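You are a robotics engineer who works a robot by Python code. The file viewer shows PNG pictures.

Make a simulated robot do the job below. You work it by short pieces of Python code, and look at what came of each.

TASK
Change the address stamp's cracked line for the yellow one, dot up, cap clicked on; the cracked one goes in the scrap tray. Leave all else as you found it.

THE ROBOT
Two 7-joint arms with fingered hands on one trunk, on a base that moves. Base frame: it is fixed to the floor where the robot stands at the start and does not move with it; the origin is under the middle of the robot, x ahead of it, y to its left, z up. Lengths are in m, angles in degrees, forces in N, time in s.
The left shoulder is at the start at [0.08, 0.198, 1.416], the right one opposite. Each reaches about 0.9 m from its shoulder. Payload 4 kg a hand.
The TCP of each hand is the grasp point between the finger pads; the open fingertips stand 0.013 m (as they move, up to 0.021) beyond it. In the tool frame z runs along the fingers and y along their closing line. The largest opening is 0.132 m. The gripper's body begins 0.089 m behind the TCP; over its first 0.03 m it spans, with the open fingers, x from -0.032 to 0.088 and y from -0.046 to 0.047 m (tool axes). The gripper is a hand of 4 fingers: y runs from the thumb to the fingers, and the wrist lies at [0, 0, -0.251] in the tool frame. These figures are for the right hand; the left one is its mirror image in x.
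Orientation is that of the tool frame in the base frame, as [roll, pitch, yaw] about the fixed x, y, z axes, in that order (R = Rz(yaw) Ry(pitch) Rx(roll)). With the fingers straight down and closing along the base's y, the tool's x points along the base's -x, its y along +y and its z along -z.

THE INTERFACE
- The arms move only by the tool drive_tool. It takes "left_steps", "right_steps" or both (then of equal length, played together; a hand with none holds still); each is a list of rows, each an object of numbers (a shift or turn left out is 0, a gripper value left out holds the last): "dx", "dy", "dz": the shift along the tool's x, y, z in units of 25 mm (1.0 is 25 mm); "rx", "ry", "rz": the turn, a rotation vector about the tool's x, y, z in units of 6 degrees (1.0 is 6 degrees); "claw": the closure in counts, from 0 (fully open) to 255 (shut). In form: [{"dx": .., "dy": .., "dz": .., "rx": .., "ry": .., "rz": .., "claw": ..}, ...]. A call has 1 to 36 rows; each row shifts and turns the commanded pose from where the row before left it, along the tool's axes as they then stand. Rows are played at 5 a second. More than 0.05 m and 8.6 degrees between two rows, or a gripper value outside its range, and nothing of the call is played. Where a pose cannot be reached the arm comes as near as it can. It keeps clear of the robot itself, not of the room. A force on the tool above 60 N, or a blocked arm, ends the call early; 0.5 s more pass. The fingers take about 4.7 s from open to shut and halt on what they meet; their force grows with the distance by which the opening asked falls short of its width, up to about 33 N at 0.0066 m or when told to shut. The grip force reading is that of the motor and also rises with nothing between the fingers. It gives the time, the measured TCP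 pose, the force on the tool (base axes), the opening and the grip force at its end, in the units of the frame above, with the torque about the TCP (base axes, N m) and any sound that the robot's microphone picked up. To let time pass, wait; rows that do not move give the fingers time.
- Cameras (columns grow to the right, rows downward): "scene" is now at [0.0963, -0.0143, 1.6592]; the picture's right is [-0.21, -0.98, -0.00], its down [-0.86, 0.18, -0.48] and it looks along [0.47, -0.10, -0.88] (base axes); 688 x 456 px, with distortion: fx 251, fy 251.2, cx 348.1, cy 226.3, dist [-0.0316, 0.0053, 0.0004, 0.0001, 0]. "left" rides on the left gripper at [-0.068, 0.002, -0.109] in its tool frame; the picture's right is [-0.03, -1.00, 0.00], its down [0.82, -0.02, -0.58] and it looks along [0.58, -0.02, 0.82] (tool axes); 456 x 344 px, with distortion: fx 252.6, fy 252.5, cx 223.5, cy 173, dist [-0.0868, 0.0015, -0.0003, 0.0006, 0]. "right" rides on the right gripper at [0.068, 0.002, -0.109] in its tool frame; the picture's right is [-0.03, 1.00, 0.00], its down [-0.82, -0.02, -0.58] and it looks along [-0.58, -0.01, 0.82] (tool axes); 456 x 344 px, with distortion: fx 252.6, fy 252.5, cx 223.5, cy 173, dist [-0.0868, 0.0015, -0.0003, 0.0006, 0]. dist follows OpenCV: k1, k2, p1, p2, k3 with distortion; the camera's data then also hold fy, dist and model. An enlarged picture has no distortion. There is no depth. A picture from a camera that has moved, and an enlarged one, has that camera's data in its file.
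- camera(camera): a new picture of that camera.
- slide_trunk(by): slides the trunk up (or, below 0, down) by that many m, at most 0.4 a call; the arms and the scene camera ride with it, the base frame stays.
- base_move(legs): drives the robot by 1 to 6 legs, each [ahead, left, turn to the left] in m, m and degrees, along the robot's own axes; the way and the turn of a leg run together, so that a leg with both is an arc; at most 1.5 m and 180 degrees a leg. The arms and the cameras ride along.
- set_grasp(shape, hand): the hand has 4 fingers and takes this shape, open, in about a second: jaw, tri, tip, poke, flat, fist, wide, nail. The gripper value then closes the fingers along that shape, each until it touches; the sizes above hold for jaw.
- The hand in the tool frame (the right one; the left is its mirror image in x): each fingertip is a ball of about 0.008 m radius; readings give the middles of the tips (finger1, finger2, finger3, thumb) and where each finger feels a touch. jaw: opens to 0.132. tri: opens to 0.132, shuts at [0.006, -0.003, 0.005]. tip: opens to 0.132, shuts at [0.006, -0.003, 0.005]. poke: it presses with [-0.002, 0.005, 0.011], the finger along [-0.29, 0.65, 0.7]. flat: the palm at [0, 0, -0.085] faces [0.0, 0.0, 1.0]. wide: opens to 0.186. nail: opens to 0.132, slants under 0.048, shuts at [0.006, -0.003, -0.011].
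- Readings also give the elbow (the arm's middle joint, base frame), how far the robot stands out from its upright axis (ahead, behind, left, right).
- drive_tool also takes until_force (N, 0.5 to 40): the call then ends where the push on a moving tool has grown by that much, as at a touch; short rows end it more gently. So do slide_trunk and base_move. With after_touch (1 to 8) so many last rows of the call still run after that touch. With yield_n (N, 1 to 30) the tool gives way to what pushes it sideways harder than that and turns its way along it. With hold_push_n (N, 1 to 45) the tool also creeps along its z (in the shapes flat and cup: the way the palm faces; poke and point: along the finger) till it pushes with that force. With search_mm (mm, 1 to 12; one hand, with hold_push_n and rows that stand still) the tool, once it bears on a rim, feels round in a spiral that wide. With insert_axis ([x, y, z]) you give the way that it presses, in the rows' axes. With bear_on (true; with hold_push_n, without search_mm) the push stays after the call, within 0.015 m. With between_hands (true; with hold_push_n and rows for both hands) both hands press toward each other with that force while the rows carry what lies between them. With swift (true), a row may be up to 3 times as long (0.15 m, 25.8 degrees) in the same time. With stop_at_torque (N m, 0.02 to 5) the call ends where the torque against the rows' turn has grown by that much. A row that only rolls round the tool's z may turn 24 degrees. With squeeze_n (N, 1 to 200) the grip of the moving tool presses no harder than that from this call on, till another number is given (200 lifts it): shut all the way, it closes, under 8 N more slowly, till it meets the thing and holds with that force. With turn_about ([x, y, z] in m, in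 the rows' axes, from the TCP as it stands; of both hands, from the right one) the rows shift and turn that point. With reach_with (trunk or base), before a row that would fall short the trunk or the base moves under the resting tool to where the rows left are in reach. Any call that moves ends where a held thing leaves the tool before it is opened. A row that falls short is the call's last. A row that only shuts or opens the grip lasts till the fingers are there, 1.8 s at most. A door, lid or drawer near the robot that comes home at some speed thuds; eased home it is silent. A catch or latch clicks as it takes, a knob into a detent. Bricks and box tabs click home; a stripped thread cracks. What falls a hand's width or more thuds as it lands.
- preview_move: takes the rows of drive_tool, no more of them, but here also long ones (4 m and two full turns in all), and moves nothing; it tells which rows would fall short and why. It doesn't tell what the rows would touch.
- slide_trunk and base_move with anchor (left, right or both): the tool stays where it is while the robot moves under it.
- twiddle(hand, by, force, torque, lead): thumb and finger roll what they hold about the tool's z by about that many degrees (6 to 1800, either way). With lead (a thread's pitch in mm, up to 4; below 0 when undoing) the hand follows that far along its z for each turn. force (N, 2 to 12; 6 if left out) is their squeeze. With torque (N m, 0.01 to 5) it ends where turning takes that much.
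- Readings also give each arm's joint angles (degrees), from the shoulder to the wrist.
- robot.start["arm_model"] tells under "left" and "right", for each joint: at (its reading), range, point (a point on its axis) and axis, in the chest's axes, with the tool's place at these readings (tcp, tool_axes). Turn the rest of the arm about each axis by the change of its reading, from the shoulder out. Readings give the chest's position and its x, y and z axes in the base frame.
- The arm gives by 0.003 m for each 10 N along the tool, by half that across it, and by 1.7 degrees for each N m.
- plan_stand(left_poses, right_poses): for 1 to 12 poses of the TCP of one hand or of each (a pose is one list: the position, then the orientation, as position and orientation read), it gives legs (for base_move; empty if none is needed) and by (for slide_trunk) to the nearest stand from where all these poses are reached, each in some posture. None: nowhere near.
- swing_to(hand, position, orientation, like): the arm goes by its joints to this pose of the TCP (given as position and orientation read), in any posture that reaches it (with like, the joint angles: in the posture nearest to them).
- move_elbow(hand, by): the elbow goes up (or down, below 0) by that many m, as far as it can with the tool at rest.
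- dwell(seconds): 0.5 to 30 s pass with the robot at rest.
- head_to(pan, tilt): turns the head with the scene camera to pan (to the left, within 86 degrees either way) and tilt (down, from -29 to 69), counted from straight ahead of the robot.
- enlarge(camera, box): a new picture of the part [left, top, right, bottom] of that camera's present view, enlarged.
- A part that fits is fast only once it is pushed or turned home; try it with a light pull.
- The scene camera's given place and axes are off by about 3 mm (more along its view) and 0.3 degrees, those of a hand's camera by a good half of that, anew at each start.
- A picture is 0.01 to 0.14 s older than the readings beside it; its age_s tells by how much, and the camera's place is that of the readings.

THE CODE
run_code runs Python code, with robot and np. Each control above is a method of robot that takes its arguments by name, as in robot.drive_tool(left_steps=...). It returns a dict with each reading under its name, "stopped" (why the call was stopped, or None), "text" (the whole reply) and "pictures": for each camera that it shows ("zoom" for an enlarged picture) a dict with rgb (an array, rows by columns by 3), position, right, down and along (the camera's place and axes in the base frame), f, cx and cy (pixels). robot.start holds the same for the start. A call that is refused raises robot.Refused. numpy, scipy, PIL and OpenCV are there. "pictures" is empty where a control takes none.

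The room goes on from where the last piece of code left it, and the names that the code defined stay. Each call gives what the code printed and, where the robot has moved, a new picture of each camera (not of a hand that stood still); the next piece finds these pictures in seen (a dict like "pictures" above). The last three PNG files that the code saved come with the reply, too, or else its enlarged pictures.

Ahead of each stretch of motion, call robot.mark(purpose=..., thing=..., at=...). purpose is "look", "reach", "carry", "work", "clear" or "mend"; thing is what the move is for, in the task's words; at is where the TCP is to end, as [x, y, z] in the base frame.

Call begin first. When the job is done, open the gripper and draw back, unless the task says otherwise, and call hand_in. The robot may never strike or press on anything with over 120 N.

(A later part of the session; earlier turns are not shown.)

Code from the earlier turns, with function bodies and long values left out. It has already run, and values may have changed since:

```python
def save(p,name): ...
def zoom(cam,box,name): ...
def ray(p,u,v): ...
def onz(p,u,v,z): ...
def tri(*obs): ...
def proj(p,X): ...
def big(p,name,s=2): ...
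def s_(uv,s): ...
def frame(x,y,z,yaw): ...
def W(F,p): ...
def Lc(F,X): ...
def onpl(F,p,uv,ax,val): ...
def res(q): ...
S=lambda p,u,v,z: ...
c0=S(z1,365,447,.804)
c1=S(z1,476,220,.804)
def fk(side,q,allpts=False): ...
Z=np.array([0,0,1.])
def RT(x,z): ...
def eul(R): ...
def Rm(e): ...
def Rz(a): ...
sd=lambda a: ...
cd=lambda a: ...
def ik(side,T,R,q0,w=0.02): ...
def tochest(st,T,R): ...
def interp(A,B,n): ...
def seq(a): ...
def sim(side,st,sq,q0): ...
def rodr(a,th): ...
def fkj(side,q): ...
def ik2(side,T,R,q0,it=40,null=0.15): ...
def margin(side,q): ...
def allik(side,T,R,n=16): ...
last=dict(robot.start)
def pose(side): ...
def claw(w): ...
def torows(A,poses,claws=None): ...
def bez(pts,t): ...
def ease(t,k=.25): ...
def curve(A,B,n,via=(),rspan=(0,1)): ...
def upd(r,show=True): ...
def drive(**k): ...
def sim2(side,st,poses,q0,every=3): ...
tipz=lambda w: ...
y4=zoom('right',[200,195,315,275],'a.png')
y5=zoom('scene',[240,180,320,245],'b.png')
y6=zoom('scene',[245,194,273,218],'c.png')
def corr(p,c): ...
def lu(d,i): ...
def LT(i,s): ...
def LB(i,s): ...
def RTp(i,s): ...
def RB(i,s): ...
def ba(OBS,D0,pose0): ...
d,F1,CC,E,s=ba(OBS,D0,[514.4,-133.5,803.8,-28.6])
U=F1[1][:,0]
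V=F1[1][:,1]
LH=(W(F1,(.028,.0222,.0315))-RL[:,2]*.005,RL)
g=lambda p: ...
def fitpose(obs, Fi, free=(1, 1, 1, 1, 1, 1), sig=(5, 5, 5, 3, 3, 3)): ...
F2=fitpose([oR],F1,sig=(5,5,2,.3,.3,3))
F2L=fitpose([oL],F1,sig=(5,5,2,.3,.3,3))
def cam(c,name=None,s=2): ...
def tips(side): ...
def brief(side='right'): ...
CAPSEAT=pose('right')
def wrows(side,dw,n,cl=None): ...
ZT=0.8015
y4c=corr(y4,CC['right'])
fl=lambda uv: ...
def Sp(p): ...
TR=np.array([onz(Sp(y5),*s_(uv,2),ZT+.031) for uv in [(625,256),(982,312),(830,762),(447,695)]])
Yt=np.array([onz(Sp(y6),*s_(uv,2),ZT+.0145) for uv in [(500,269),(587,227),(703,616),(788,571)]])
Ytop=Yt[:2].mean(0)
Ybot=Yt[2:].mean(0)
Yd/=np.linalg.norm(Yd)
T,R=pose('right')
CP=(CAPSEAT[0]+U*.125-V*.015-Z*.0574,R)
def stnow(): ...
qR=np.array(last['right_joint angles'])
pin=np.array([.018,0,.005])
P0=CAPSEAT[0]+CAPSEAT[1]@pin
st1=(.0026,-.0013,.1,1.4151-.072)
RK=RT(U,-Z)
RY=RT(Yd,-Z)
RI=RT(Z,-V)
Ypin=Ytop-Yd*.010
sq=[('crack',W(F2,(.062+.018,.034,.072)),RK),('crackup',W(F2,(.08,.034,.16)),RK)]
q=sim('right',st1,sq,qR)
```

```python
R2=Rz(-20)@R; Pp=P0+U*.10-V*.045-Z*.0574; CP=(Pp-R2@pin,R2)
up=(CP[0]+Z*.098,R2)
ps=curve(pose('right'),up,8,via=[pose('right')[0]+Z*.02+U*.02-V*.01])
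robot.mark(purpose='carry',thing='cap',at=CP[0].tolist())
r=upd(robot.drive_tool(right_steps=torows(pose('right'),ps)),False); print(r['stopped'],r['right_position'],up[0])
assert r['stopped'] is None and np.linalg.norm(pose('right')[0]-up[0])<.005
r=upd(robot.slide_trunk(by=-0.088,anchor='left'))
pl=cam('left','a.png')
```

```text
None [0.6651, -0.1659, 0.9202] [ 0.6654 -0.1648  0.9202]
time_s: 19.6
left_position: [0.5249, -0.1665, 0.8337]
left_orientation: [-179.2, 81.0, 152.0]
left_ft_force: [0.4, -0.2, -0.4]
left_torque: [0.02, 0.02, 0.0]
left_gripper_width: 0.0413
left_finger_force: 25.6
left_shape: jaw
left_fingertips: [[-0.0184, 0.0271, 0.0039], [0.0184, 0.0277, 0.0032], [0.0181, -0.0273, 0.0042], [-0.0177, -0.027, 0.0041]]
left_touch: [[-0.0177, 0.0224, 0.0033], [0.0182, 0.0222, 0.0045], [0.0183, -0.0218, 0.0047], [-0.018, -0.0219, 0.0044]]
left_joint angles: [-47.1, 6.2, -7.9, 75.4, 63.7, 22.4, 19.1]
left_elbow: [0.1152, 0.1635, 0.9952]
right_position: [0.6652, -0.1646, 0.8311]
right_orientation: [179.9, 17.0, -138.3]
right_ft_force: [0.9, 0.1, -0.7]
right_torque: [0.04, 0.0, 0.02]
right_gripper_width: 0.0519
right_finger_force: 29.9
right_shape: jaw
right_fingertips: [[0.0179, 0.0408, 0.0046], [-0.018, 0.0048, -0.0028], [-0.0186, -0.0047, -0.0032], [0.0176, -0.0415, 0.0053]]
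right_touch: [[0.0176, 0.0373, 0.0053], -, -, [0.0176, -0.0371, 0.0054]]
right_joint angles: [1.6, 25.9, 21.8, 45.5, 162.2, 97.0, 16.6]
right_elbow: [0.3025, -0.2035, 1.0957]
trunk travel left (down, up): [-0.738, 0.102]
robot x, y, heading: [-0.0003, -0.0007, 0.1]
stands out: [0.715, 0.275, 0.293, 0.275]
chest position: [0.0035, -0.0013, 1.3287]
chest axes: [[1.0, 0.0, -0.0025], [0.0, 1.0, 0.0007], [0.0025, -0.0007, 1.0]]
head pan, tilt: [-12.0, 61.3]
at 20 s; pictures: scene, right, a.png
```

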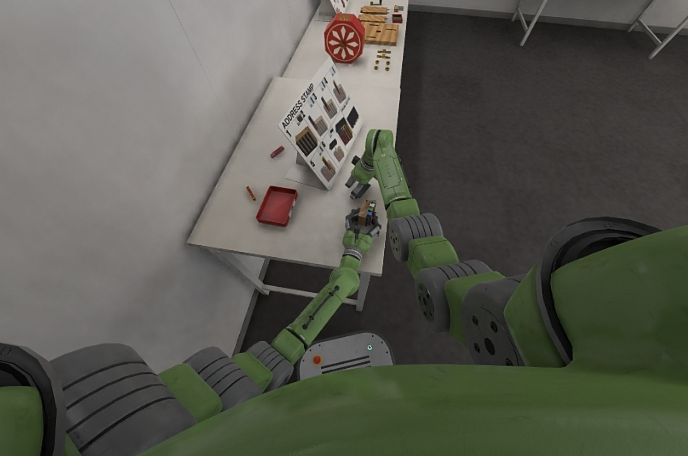

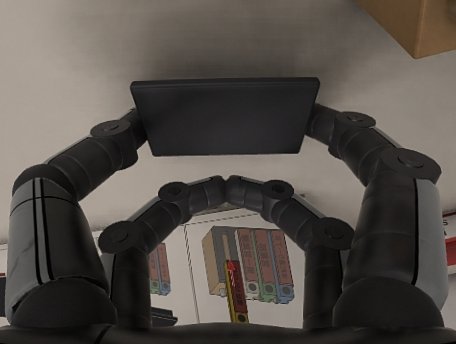

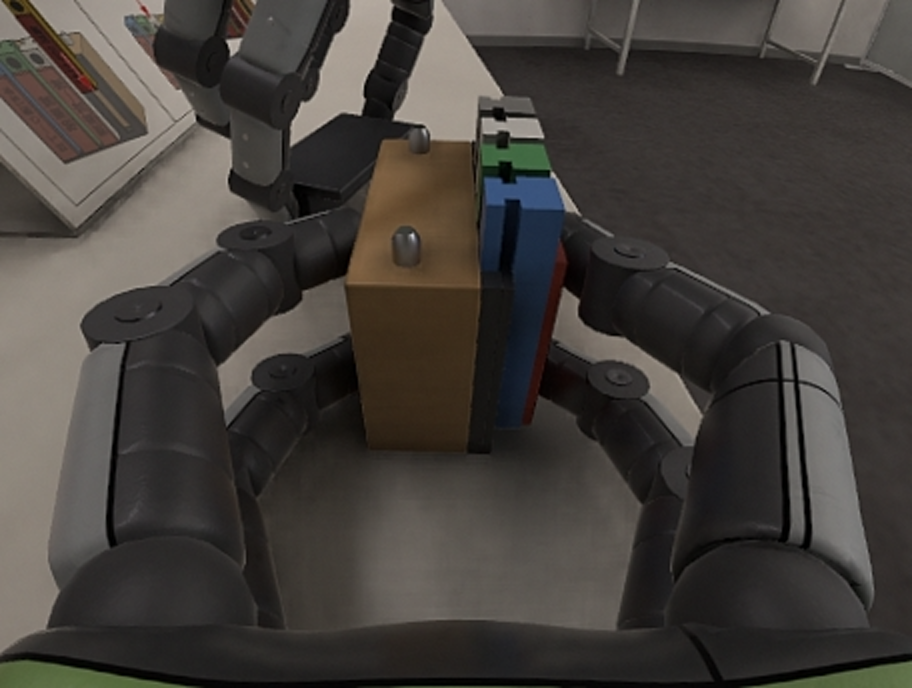

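```python
def drv(side='right',**k):
    global r
    r=upd(robot.drive_tool(**k),False); print('t',r['time_s'],'stopped:',r['stopped']); brief(side)
    for l in r['text'].split('\n'):
        if not l.startswith(('left_','right_','time_s','trunk','robot x','stands','chest','head pan')): print(l)
    return r
drv(right_steps=wrows('right',-Z*.013,9),until_force=2.5)
print(CP[0])
y8=zoom('left',[165,40,295,150],'a.png'); big(y8,'a.png',3)
y9=zoom('scene',[352,195,384,226],'b.png'); big(y9,'b.png',2)
```

```text
t 22.0 stopped: stopped in row 9 (right hand): the force on the tool changed by as much as was asked; the commanded pose now lies on the row's line, as far along as the tool got
right position [0.6664, -0.1652, 0.8214]
right orientation [179.9, 17.0, -138.3]
right ft_force [0.4, 0.4, -0.2]
right torque [0.03, 0.0, 0.02]
right gripper_width 0.0513
right finger_force 29.6
right fingertips [[0.0179, 0.0408, 0.0046], [-0.018, 0.0048, -0.0028], [-0.0186, -0.0047, -0.0032], [0.0176, -0.0415, 0.0053]]
right touch [[0.0186, 0.0384, 0.0045], None, None, [0.0174, -0.0364, 0.0049]]
right joint angles [1.7, 26.9, 20.2, 44.3, 163.3, 94.7, 17.1]
right joints allow a turn about the tool's z of: [150.0, -190.0]
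stopped in row 9 (right hand): the force on the tool changed by as much as was asked; the commanded pose now lies on the row's line, as far along as the tool got
[ 0.6654 -0.1648  0.8222]
at 22 s; pictures: scene, right, a.png, b.png
```

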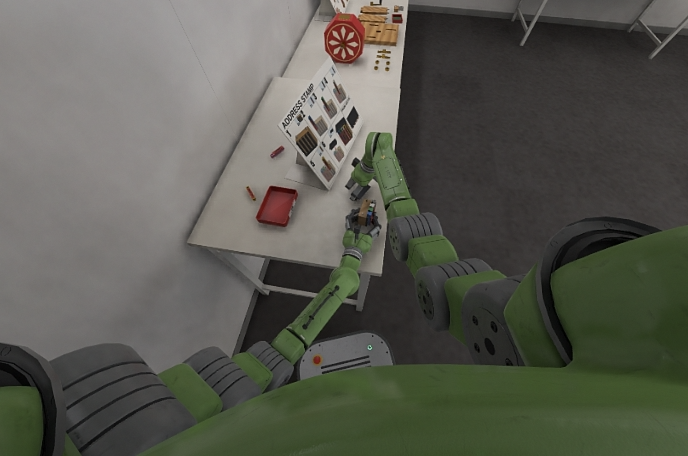

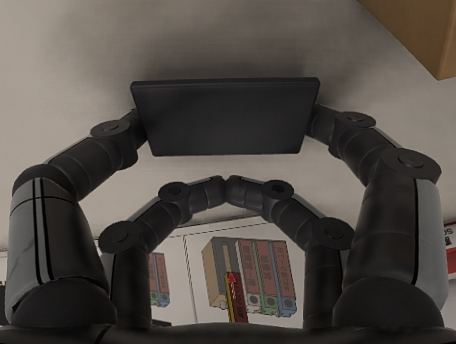

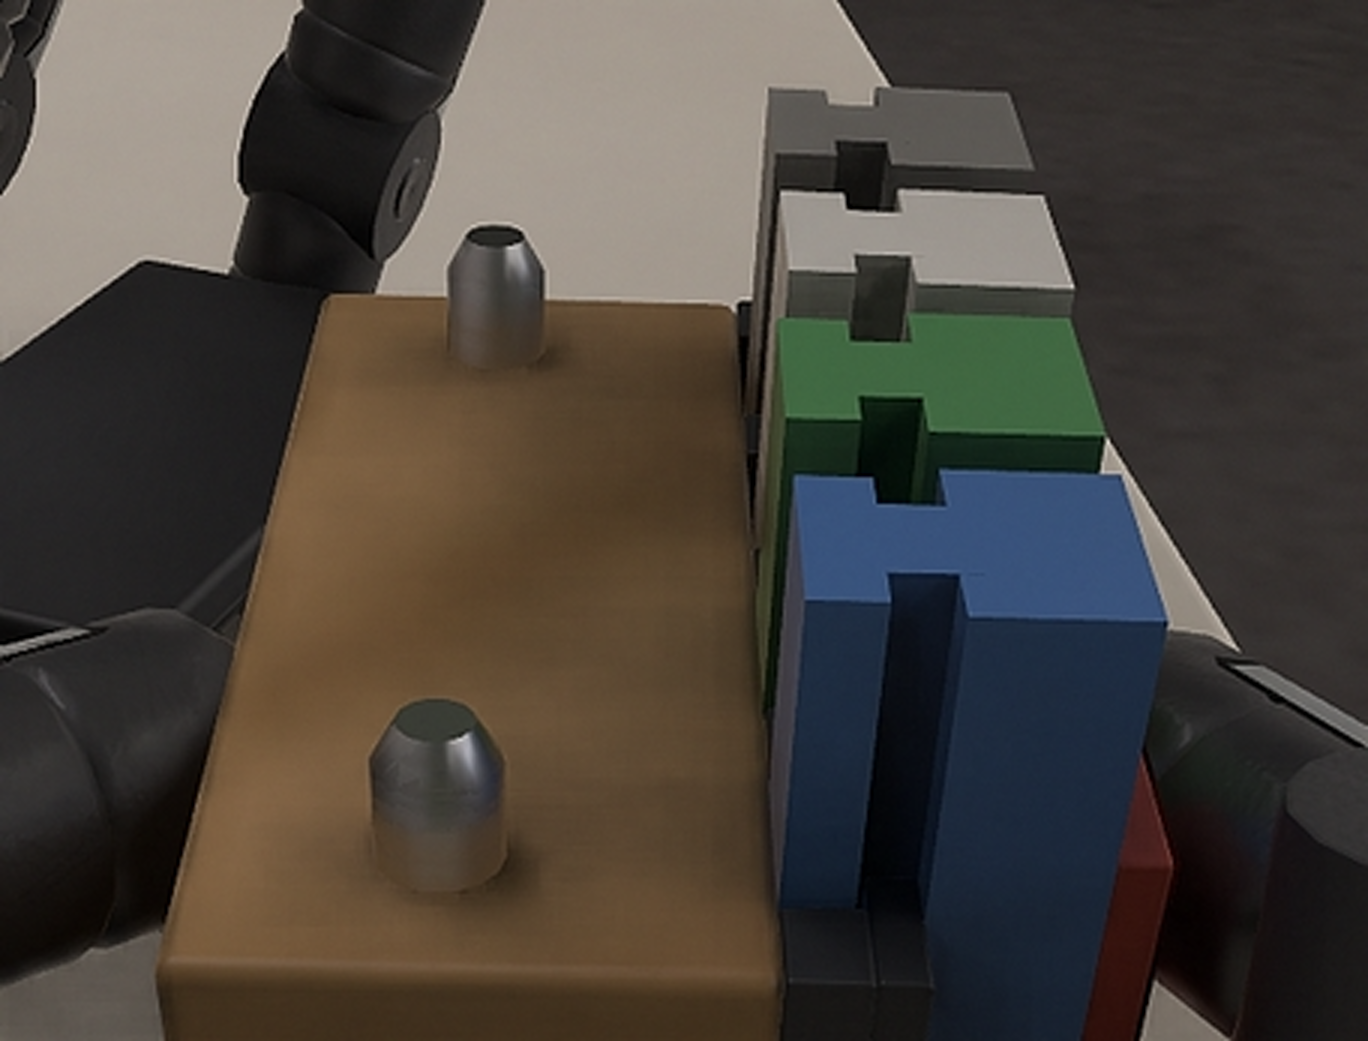

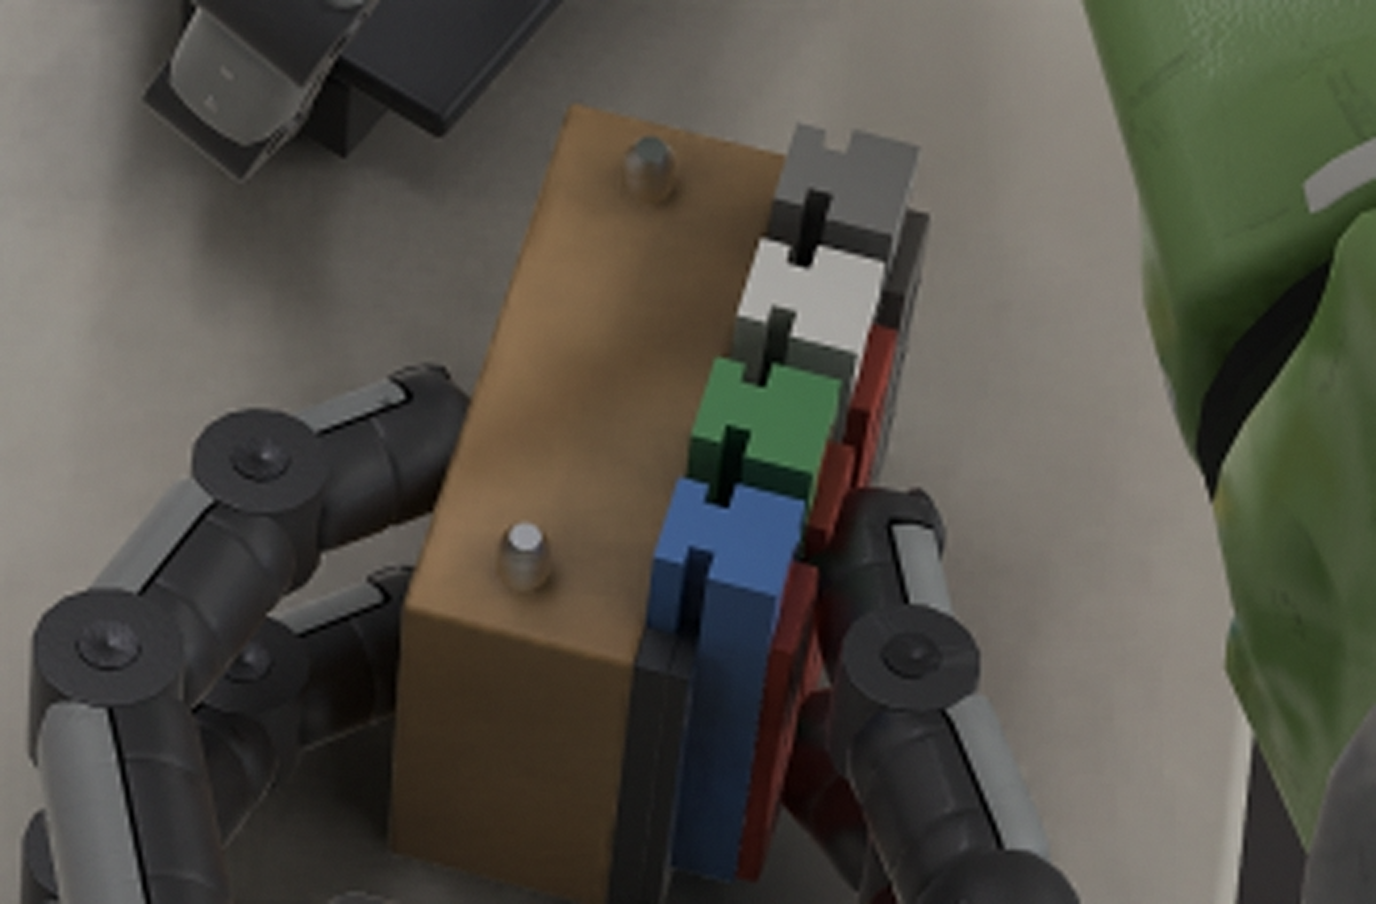

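```python
CAPDOWN=pose('right')
o8=(y8,'left',3,[(lambda d:(0,0,d.h),(156,964)),(lambda d:(0,d.wd,d.h),(781,980)),(lambda d:(0,d.wr,d.h),(935,987)),(lambda d:(d.L,0,d.h),(325,292)),(lambda d:(d.L,d.wd,d.h),(736,303)),(LT(3,1),(1007,92)),(LT(3,-1),(1033,169)),(LT(2,1),(1042,193)),(LT(2,-1),(1075,289))])
F3=fitpose([o8],F2L,sig=(5,5,5,.5,.5,3)); y8c=corr(y8,CC['left'])
for n,uv in dict(peg1base=(440,848),peg1l=(373,845),peg1r=(508,848),peg2base=(496,349),peg2l=(447,348),peg2r=(545,350)).items(): print(n,1000*onpl(F3,y8c,s_(uv,3),2,d.h/1000))
print('peg1top',1000*onpl(F3,y8c,s_((436,719),3),0,.0085),'peg2top',1000*onpl(F3,y8c,s_((495,236),3),0,.0647))
for uv in [(768,88),(826,90),(828,104),(875,105),(873,86),(1007,92),(1033,169),(890,165),(886,142),(835,141),(837,156),(775,153),(794,475),(873,477),(877,502),(945,504),(938,470),(1118,475),(1167,623),(968,617),(960,575),(887,573),(891,602),(805,599)]: print(uv,(1000*onpl(F3,y8c,s_(uv,3),2,d.lt/1000)).round(2))
```

```text
fit shift uvw [-1.21  0.74  1.27] rot [ 0.34 -0.02  0.08] rms 0.75
peg1base [ 9.289  11.4903 57.3563]
peg1l [ 9.3736  8.4467 57.3563]
peg1r [ 9.4468 14.5676 57.3563]
peg2base [64.6847 11.3883 57.3563]
peg2l [64.5962  8.3195 57.3563]
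peg2r [64.7734 14.4617 57.3563]
peg1top [ 8.5    11.5551 64.4675] peg2top [64.7    11.3901 64.2583]
(768, 88) [67.75 27.52 72.22]
(826, 90) [67.74 30.97 72.22]
(828, 104) [65.23 30.95 72.22]
(875, 105) [65.34 33.72 72.22]
(873, 86) [68.77 33.84 72.22]
(1007, 92) [68.51 41.84 72.22]
(1033, 169) [55.44 41.81 72.22]
(890, 165) [55.32 33.83 72.22]
(886, 142) [59.04 33.89 72.22]
(835, 141) [58.92 30.99 72.22]
(837, 156) [56.48 30.95 72.22]
(775, 153) [56.63 27.49 72.22]
(794, 475) [16.43 26.7  72.22]
(873, 477) [16.48 30.13 72.22]
(877, 502) [14.11 30.13 72.22]
(945, 504) [14.12 33.03 72.22]
(938, 470) [17.36 33.03 72.22]
(1118, 475) [17.43 40.91 72.22]
(1167, 623) [ 4.37 40.92 72.22]
(968, 617) [ 4.37 33.03 72.22]
(960, 575) [ 7.83 33.05 72.22]
(887, 573) [ 7.8  30.08 72.22]
(891, 602) [ 5.4  30.06 72.22]
(805, 599) [ 5.42 26.64 72.22]
at 22 s; pictures: none, as the robot has not moved
```

```python
F=(F2[0]+Z*.0005,F1[1])
RK=RT(U,-Z); pinB=np.array([-.018,0,.005])
KG=(W(F,(.0605,.0355,.0683))-RK@pinB,RK)
Kpre=(KG[0]+Z*.017,RK)
A=pose('right'); n=20
ps=curve(A,Kpre,n,via=[A[0]+Z*.13,Kpre[0]+Z*.045+U*.01],rspan=(.12,1))
ws=[.086]*4+[.019]*(n-4)
wcur=.086;mn=1
for (T_,R_),w_ in zip(ps,ws):
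    wcur=max(w_,wcur-.0055)
    tp=Lc(F,T_+np.array([[sx*.018,sy*(wcur/2+.008),.005] for sx in(1,-1) for sy in (1,-1)])@R_.T)
    dd=np.linalg.norm(tp-np.clip(tp,[0,0,0],[.073,.045,.072]),axis=1).min()-.008; mn=min(mn,dd)
    print((tp[:,2].min()*1000).round(),(dd*1000).round(),end=' | ')
rows=torows(A,ps,[claw(w) for w in ws])
print(max(np.linalg.norm([x['rx'],x['ry'],x['rz']]) for x in rows)*6)
pv=robot.preview_move(right_steps=rows)['text']; print(pv)
assert pv.startswith('every') and mn>.003
robot.mark(purpose='clear',thing='cap',at=A[0].tolist())
drv(right_steps=[dict(claw=claw(.086))])
assert r['right_gripper_width']>.08
robot.mark(purpose='reach',thing='cracked line',at=KG[0].tolist())
drv(right_steps=rows); print(Kpre[0])
pl=cam('left','a.png')
```

```text
13.0 45.0 | 20.0 44.0 | 32.0 43.0 | 47.0 39.0 | 63.0 32.0 | 78.0 23.0 | 90.0 20.0 | 99.0 24.0 | 106.0 30.0 | 110.0 34.0 | 113.0 37.0 | 113.0 37.0 | 111.0 35.0 | 108.0 30.0 | 103.0 25.0 | 97.0 19.0 | 92.0 13.0 | 89.0 9.0 | 86.0 6.0 | 85.0 5.0 | 8.383398678194357
every row is in reach
right fingertips at the last pose, as now bent (base frame): [[0.565, -0.252, 0.886], [0.551, -0.202, 0.894], [0.555, -0.193, 0.894], [0.604, -0.179, 0.886]]
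t 23.7 stopped: None
right position [0.6665, -0.1652, 0.8213]
right orientation [179.9, 17.0, -138.3]
right ft_force [0.1, -0.7, -0.3]
right mean force [0.29, 0.09, 0.11]
right torque [0.0, -0.06, -0.01]
right gripper_width 0.0862
right finger_force 0.1
right fingertips [[0.0184, 0.0519, 0.0054], [-0.0175, 0.0504, 0.0053], [-0.0186, -0.0504, 0.0048], [0.0182, -0.0515, 0.0048]]
right joint angles [1.7, 26.8, 20.2, 44.4, 163.3, 94.6, 17.2]
right joints allow a turn about the tool's z of: [150.0, -190.0]
t 28.1 stopped: None
right position [0.5688, -0.207, 0.8908]
right orientation [-180.0, 0.1, -28.3]
right ft_force [0.8, 0.1, 0.1]
right torque [0.0, 0.0, 0.03]
right gripper_width 0.0184
right finger_force 0.0
right fingertips [[0.0179, 0.017, 0.0042], [-0.0175, 0.0168, 0.0049], [-0.0179, -0.0171, 0.0055], [0.018, -0.0169, 0.0055]]
right joint angles [1.0, 5.2, 57.2, 39.4, 134.7, 127.3, -107.9]
right joints allow a turn about the tool's z of: [290.0, -70.0]
[ 0.5698 -0.2069  0.8912]
at 28 s; pictures: scene, right, a.png
```

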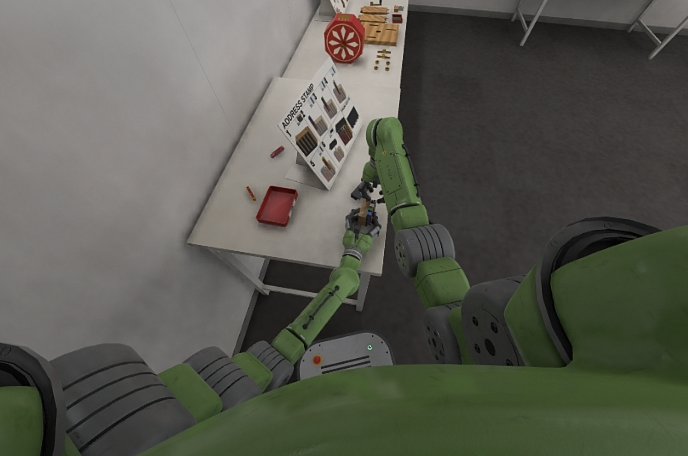

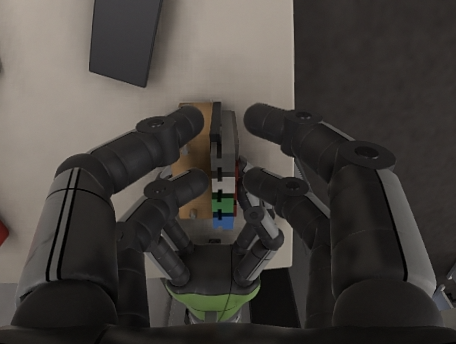

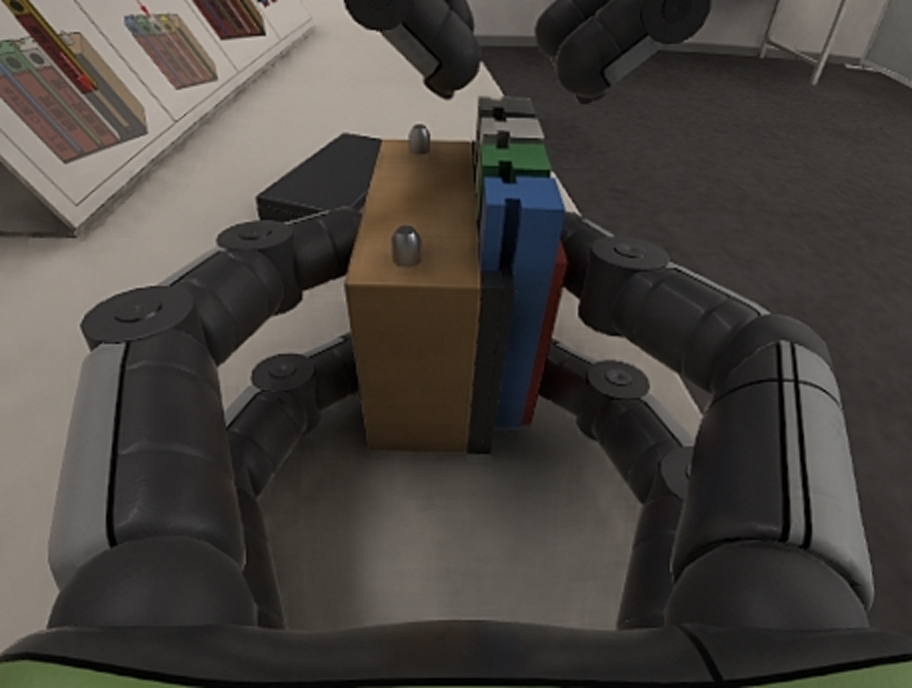

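```python
k1=zoom('left',[190,0,320,100],'a.png'); big(k1,'a.png',3)
k2=zoom('right',[160,95,290,235],'b.png'); big(k2,'b.png',3)
k3=zoom('scene',[350,178,392,218],'c.png'); big(k3,'c.png',2)
```

```text
at 28 s; pictures: a.png, b.png, c.png
```

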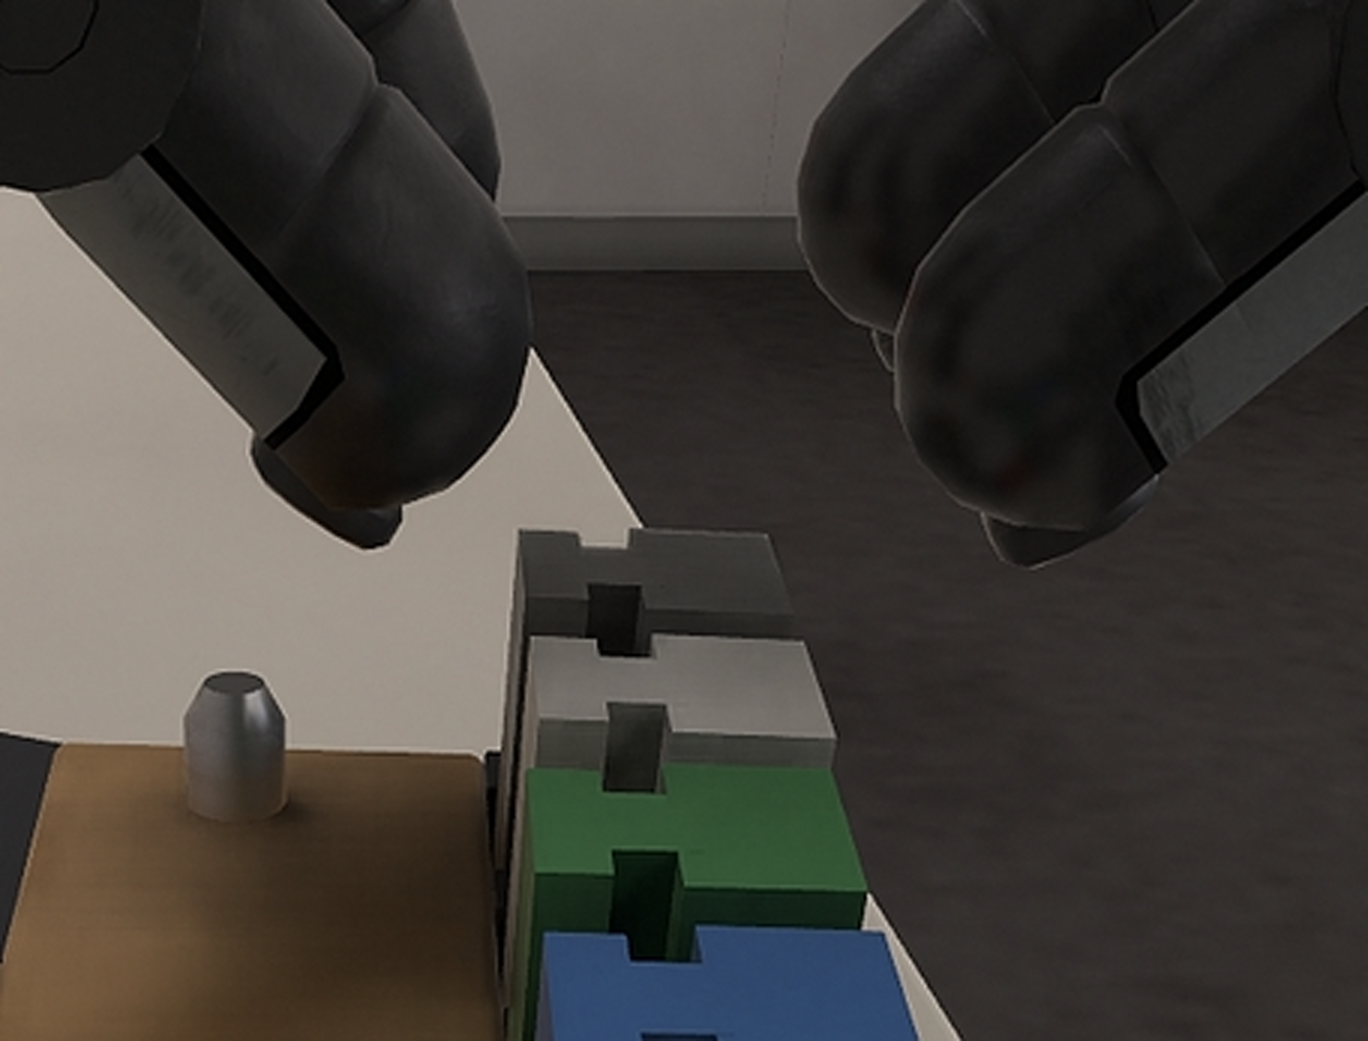

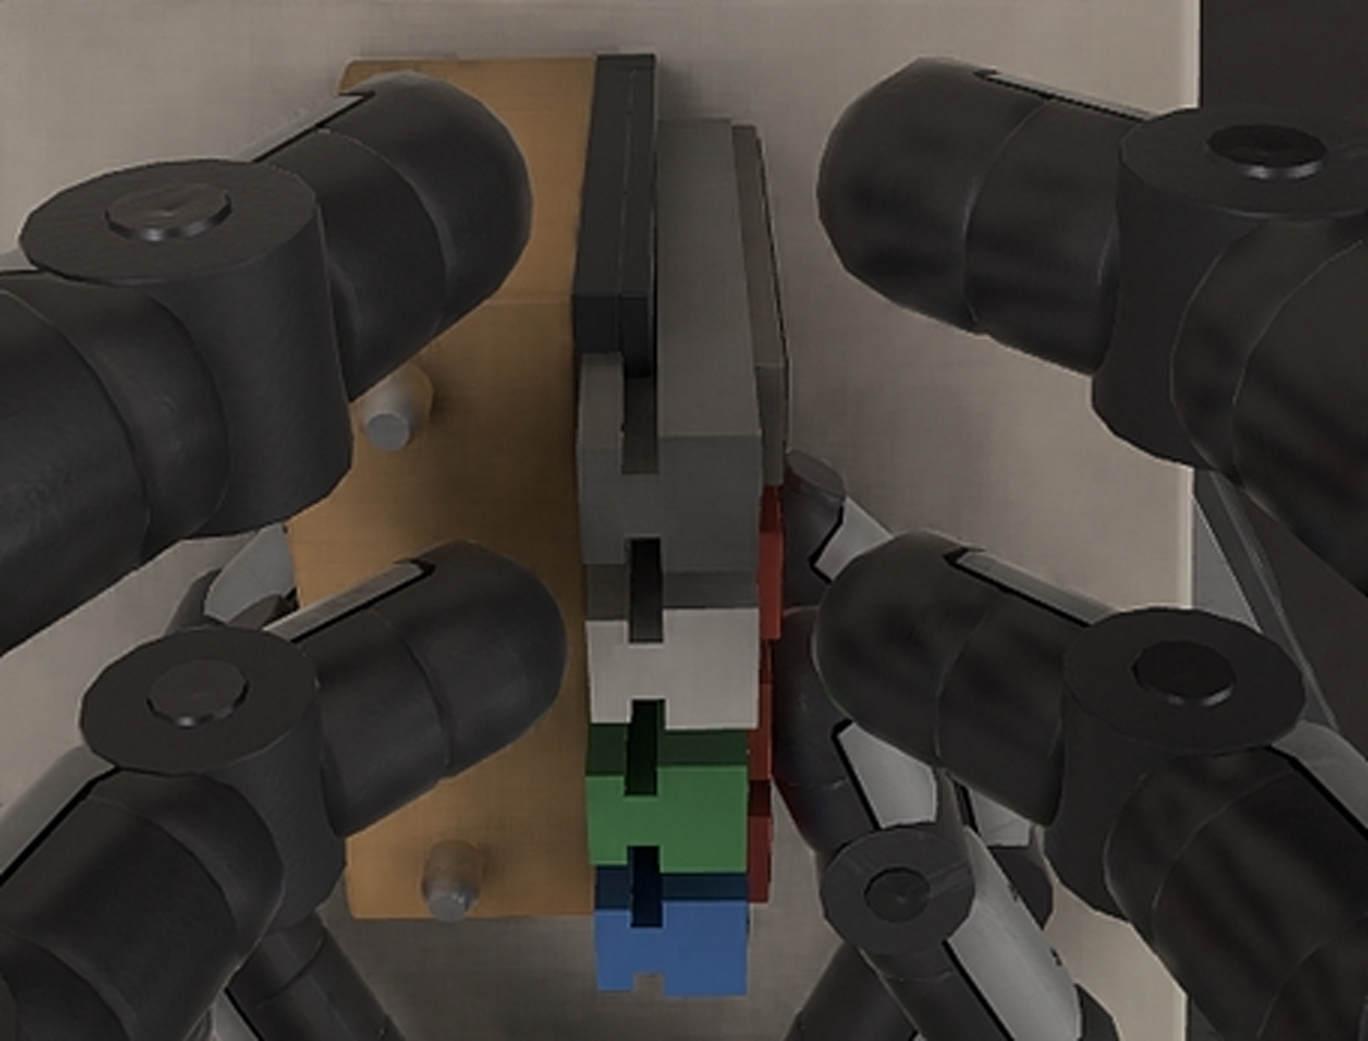

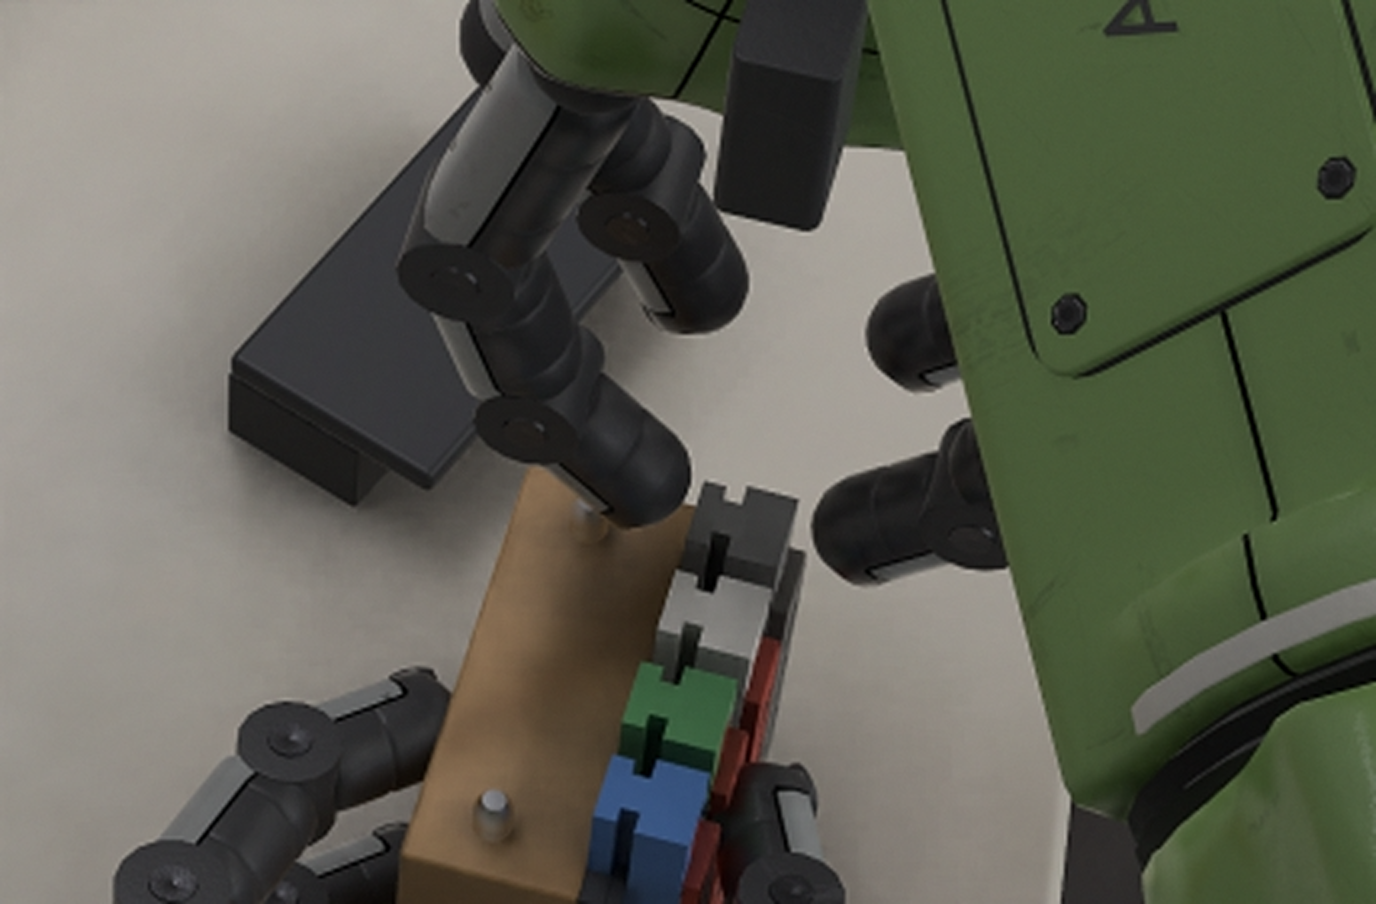

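```python
def instamp(p,camn,Ff):
    # picture's camera expressed in a stamp frame (mm->m, handedness kept by mapping onto F)
    q=corr(p,CC[camn]); M=F[1]@Ff[1].T; o=dict(q)
    o['position']=F[0]+M@(q['position']-Ff[0])
    for k in('right','down','along'): o[k]=M@q[k]
    return o
Fa=fitpose([(k1,'left',3,[(lambda d:(d.L,0,d.h),(58,741)),(lambda d:(d.L,d.wd,d.h),(484,753)),(LT(3,1),(765,533)),(LT(3,-1),(792,613)),(LT(2,1),(803,639)),(LT(2,-1),(836,739)),((17.43,40.91,72.22),(883,932)),((16.43,26.7,72.22),(544,932))])],F3,sig=(2,2,2,.2,.2,.2))
Fb=fitpose([(k2,'right',3,[(lambda d:(d.L,0,0),(346,61)),(lambda d:(d.L,d.wr,0),(656,53)),(lambda d:(d.L,d.wd,d.h),(573,295)),(lambda d:(d.L,d.wr,d.h),(648,293)),(LT(3,1),(761,433)),(LT(3,-1),(758,570)),(LT(2,-1),(757,727)),(lambda d:(0,0,d.h),(349,918)),((64.6,11.4,64.3),(388,431)),((8.7,11.4,64.3),(446,906))])],F)
ka=instamp(k1,'left',Fa); kb=instamp(k2,'right',Fb)
for a,b in [((388,355),(470,640)),((1040,378),(912,632))]:
    X,e=tri((ka,*s_(a,3)),(kb,*s_(b,3))); print(1000*Lc(F,X),e)
print(1000*Lc(F,tips('right')),1000*Lc(Fb,tips('right')))
for uv in [(252,440),(300,515),(378,549),(531,330),(895,375),(1025,569)]: print(1000*onpl(F,ka,s_(uv,3),0,.060))
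```

```text
fit shift uvw [-0.6  -0.03  0.21] rot [-0.   -0.03  0.02] rms 0.36
fit shift uvw [ 2.59  0.08 -0.55] rot [ 0.48  0.29 -0.93] rms 0.9
[57.0964 19.482  83.4419] [0.00033042834513170416, 0.0003304283451316036]
[57.2861 53.0243 83.3645] [0.00014220440007059666, 0.00014220440007054274]
[[95.6197 52.9587 85.6526]
 [60.2181 52.8865 85.0144]
 [59.6947 18.9882 84.4151]
 [95.5951 19.0586 84.3525]] [[93.7517 51.5654 86.1661]
 [58.3508 52.0707 85.7097]
 [57.2752 18.1915 84.8307]
 [93.1713 17.6823 84.5836]]
[60.     12.8136 78.4914]
[60.     15.3756 74.9001]
[60.     19.6188 73.319 ]
[60.     27.1029 84.0571]
[60.     46.0593 82.5783]
[60.     54.8369 73.3949]
at 28 s; pictures: none, as the robot has not moved
```

```python
rows=wrows('right',U*.0023-V*.0002-Z*.004,2)+wrows('right',-Z*.0108,4)
drv(right_steps=rows,until_force=2.5)
k1=zoom('left',[190,0,320,100],'a.png'); big(k1,'a.png',3)
k2=zoom('right',[160,95,290,235],'b.png'); big(k2,'b.png',3)
```

```text
t 29.6 stopped: None
right position [0.5707, -0.2086, 0.8752]
right orientation [179.9, 0.2, -28.4]
right ft_force [-0.3, 0.3, -0.9]
right torque [0.02, 0.02, 0.04]
right gripper_width 0.0184
right finger_force 0.1
right fingertips [[0.0179, 0.017, 0.0042], [-0.0175, 0.0168, 0.0049], [-0.0179, -0.0171, 0.0055], [0.018, -0.0169, 0.0055]]
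right joint angles [1.2, 6.2, 54.5, 39.4, 136.4, 124.6, -106.3]
right joints allow a turn about the tool's z of: [290.0, -70.0]
at 30 s; pictures: scene, right, a.png, b.png
```

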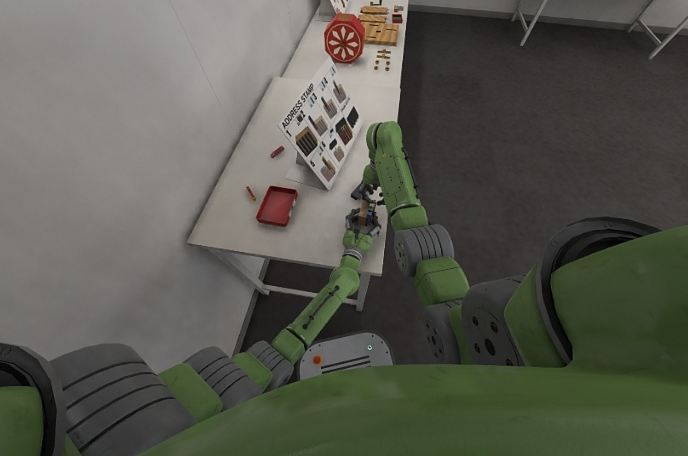

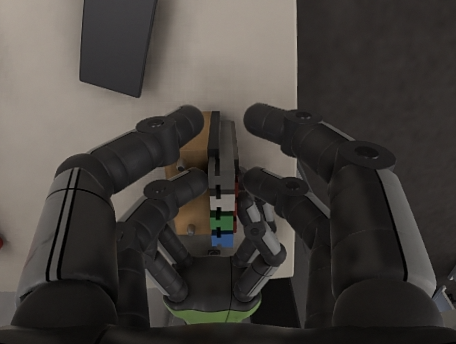

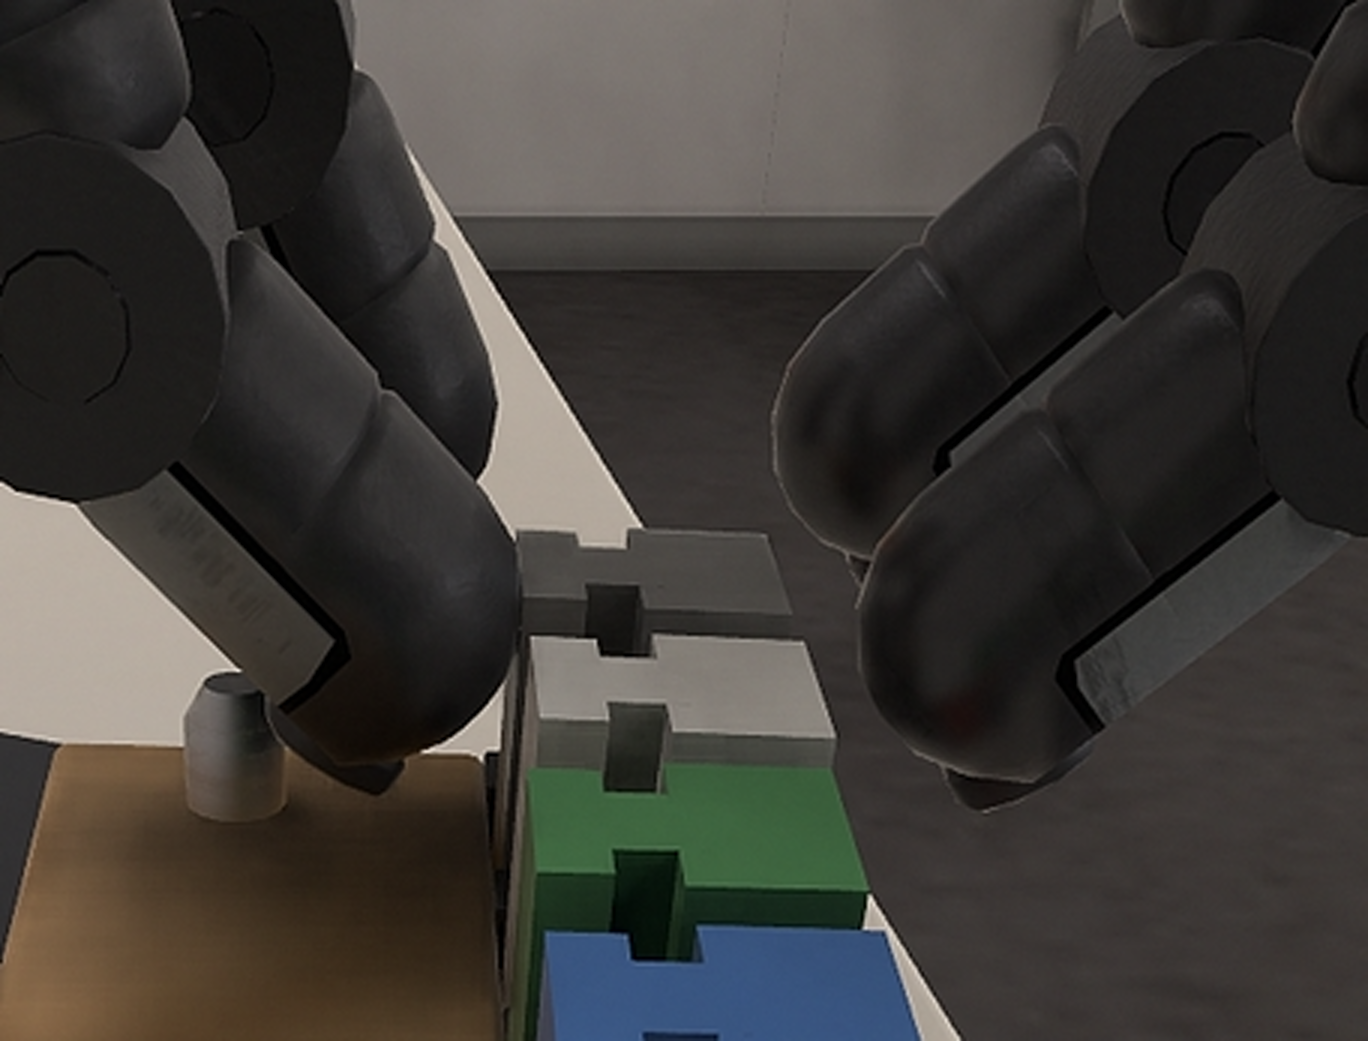

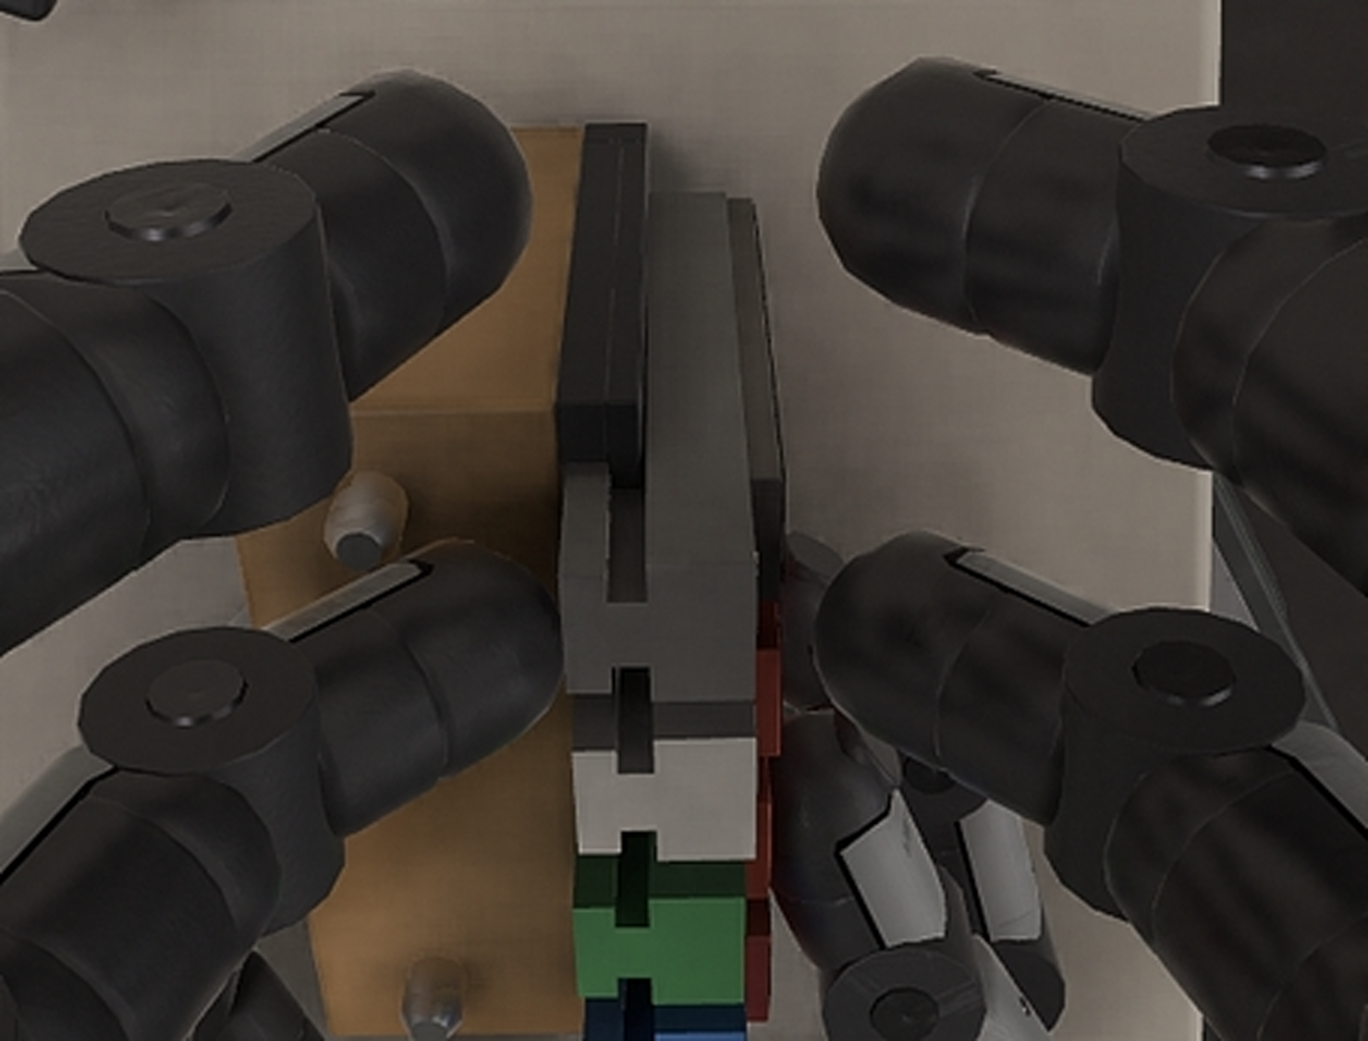

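```python
rows=wrows('right',-V*.0019+U*.0005,1,255)+[dict(claw=255)]*2
drv(right_steps=rows,squeeze_n=15)
k1=zoom('left',[190,0,320,100],'a.png'); big(k1,'a.png',2)
k2=zoom('right',[160,95,290,235],'b.png'); big(k2,'b.png',2)
print(r['left_finger_force'])
```

```text
t 30.7 stopped: None
right position [0.5717, -0.2055, 0.8765]
right orientation [-180.0, 0.1, -28.4]
right ft_force [-0.6, -0.2, -1.0]
right mean force [0.0, -0.11, -0.14]
right torque [0.04, 0.0, -0.02]
right gripper_width 0.002
right finger_force 4.4
right fingertips [[0.0184, 0.0058, 0.0049], [-0.0177, 0.0135, 0.0051], [-0.0182, -0.0147, 0.005], [0.0177, -0.0065, 0.0053]]
right touch [None, [-0.0177, 0.0063, 0.0049], [-0.018, -0.0071, 0.0044], None]
right joint angles [0.9, 6.7, 54.1, 39.2, 136.5, 124.5, -106.0]
right joints allow a turn about the tool's z of: [290.0, -70.0]
25.4
at 31 s; pictures: scene, right, a.png, b.png
```

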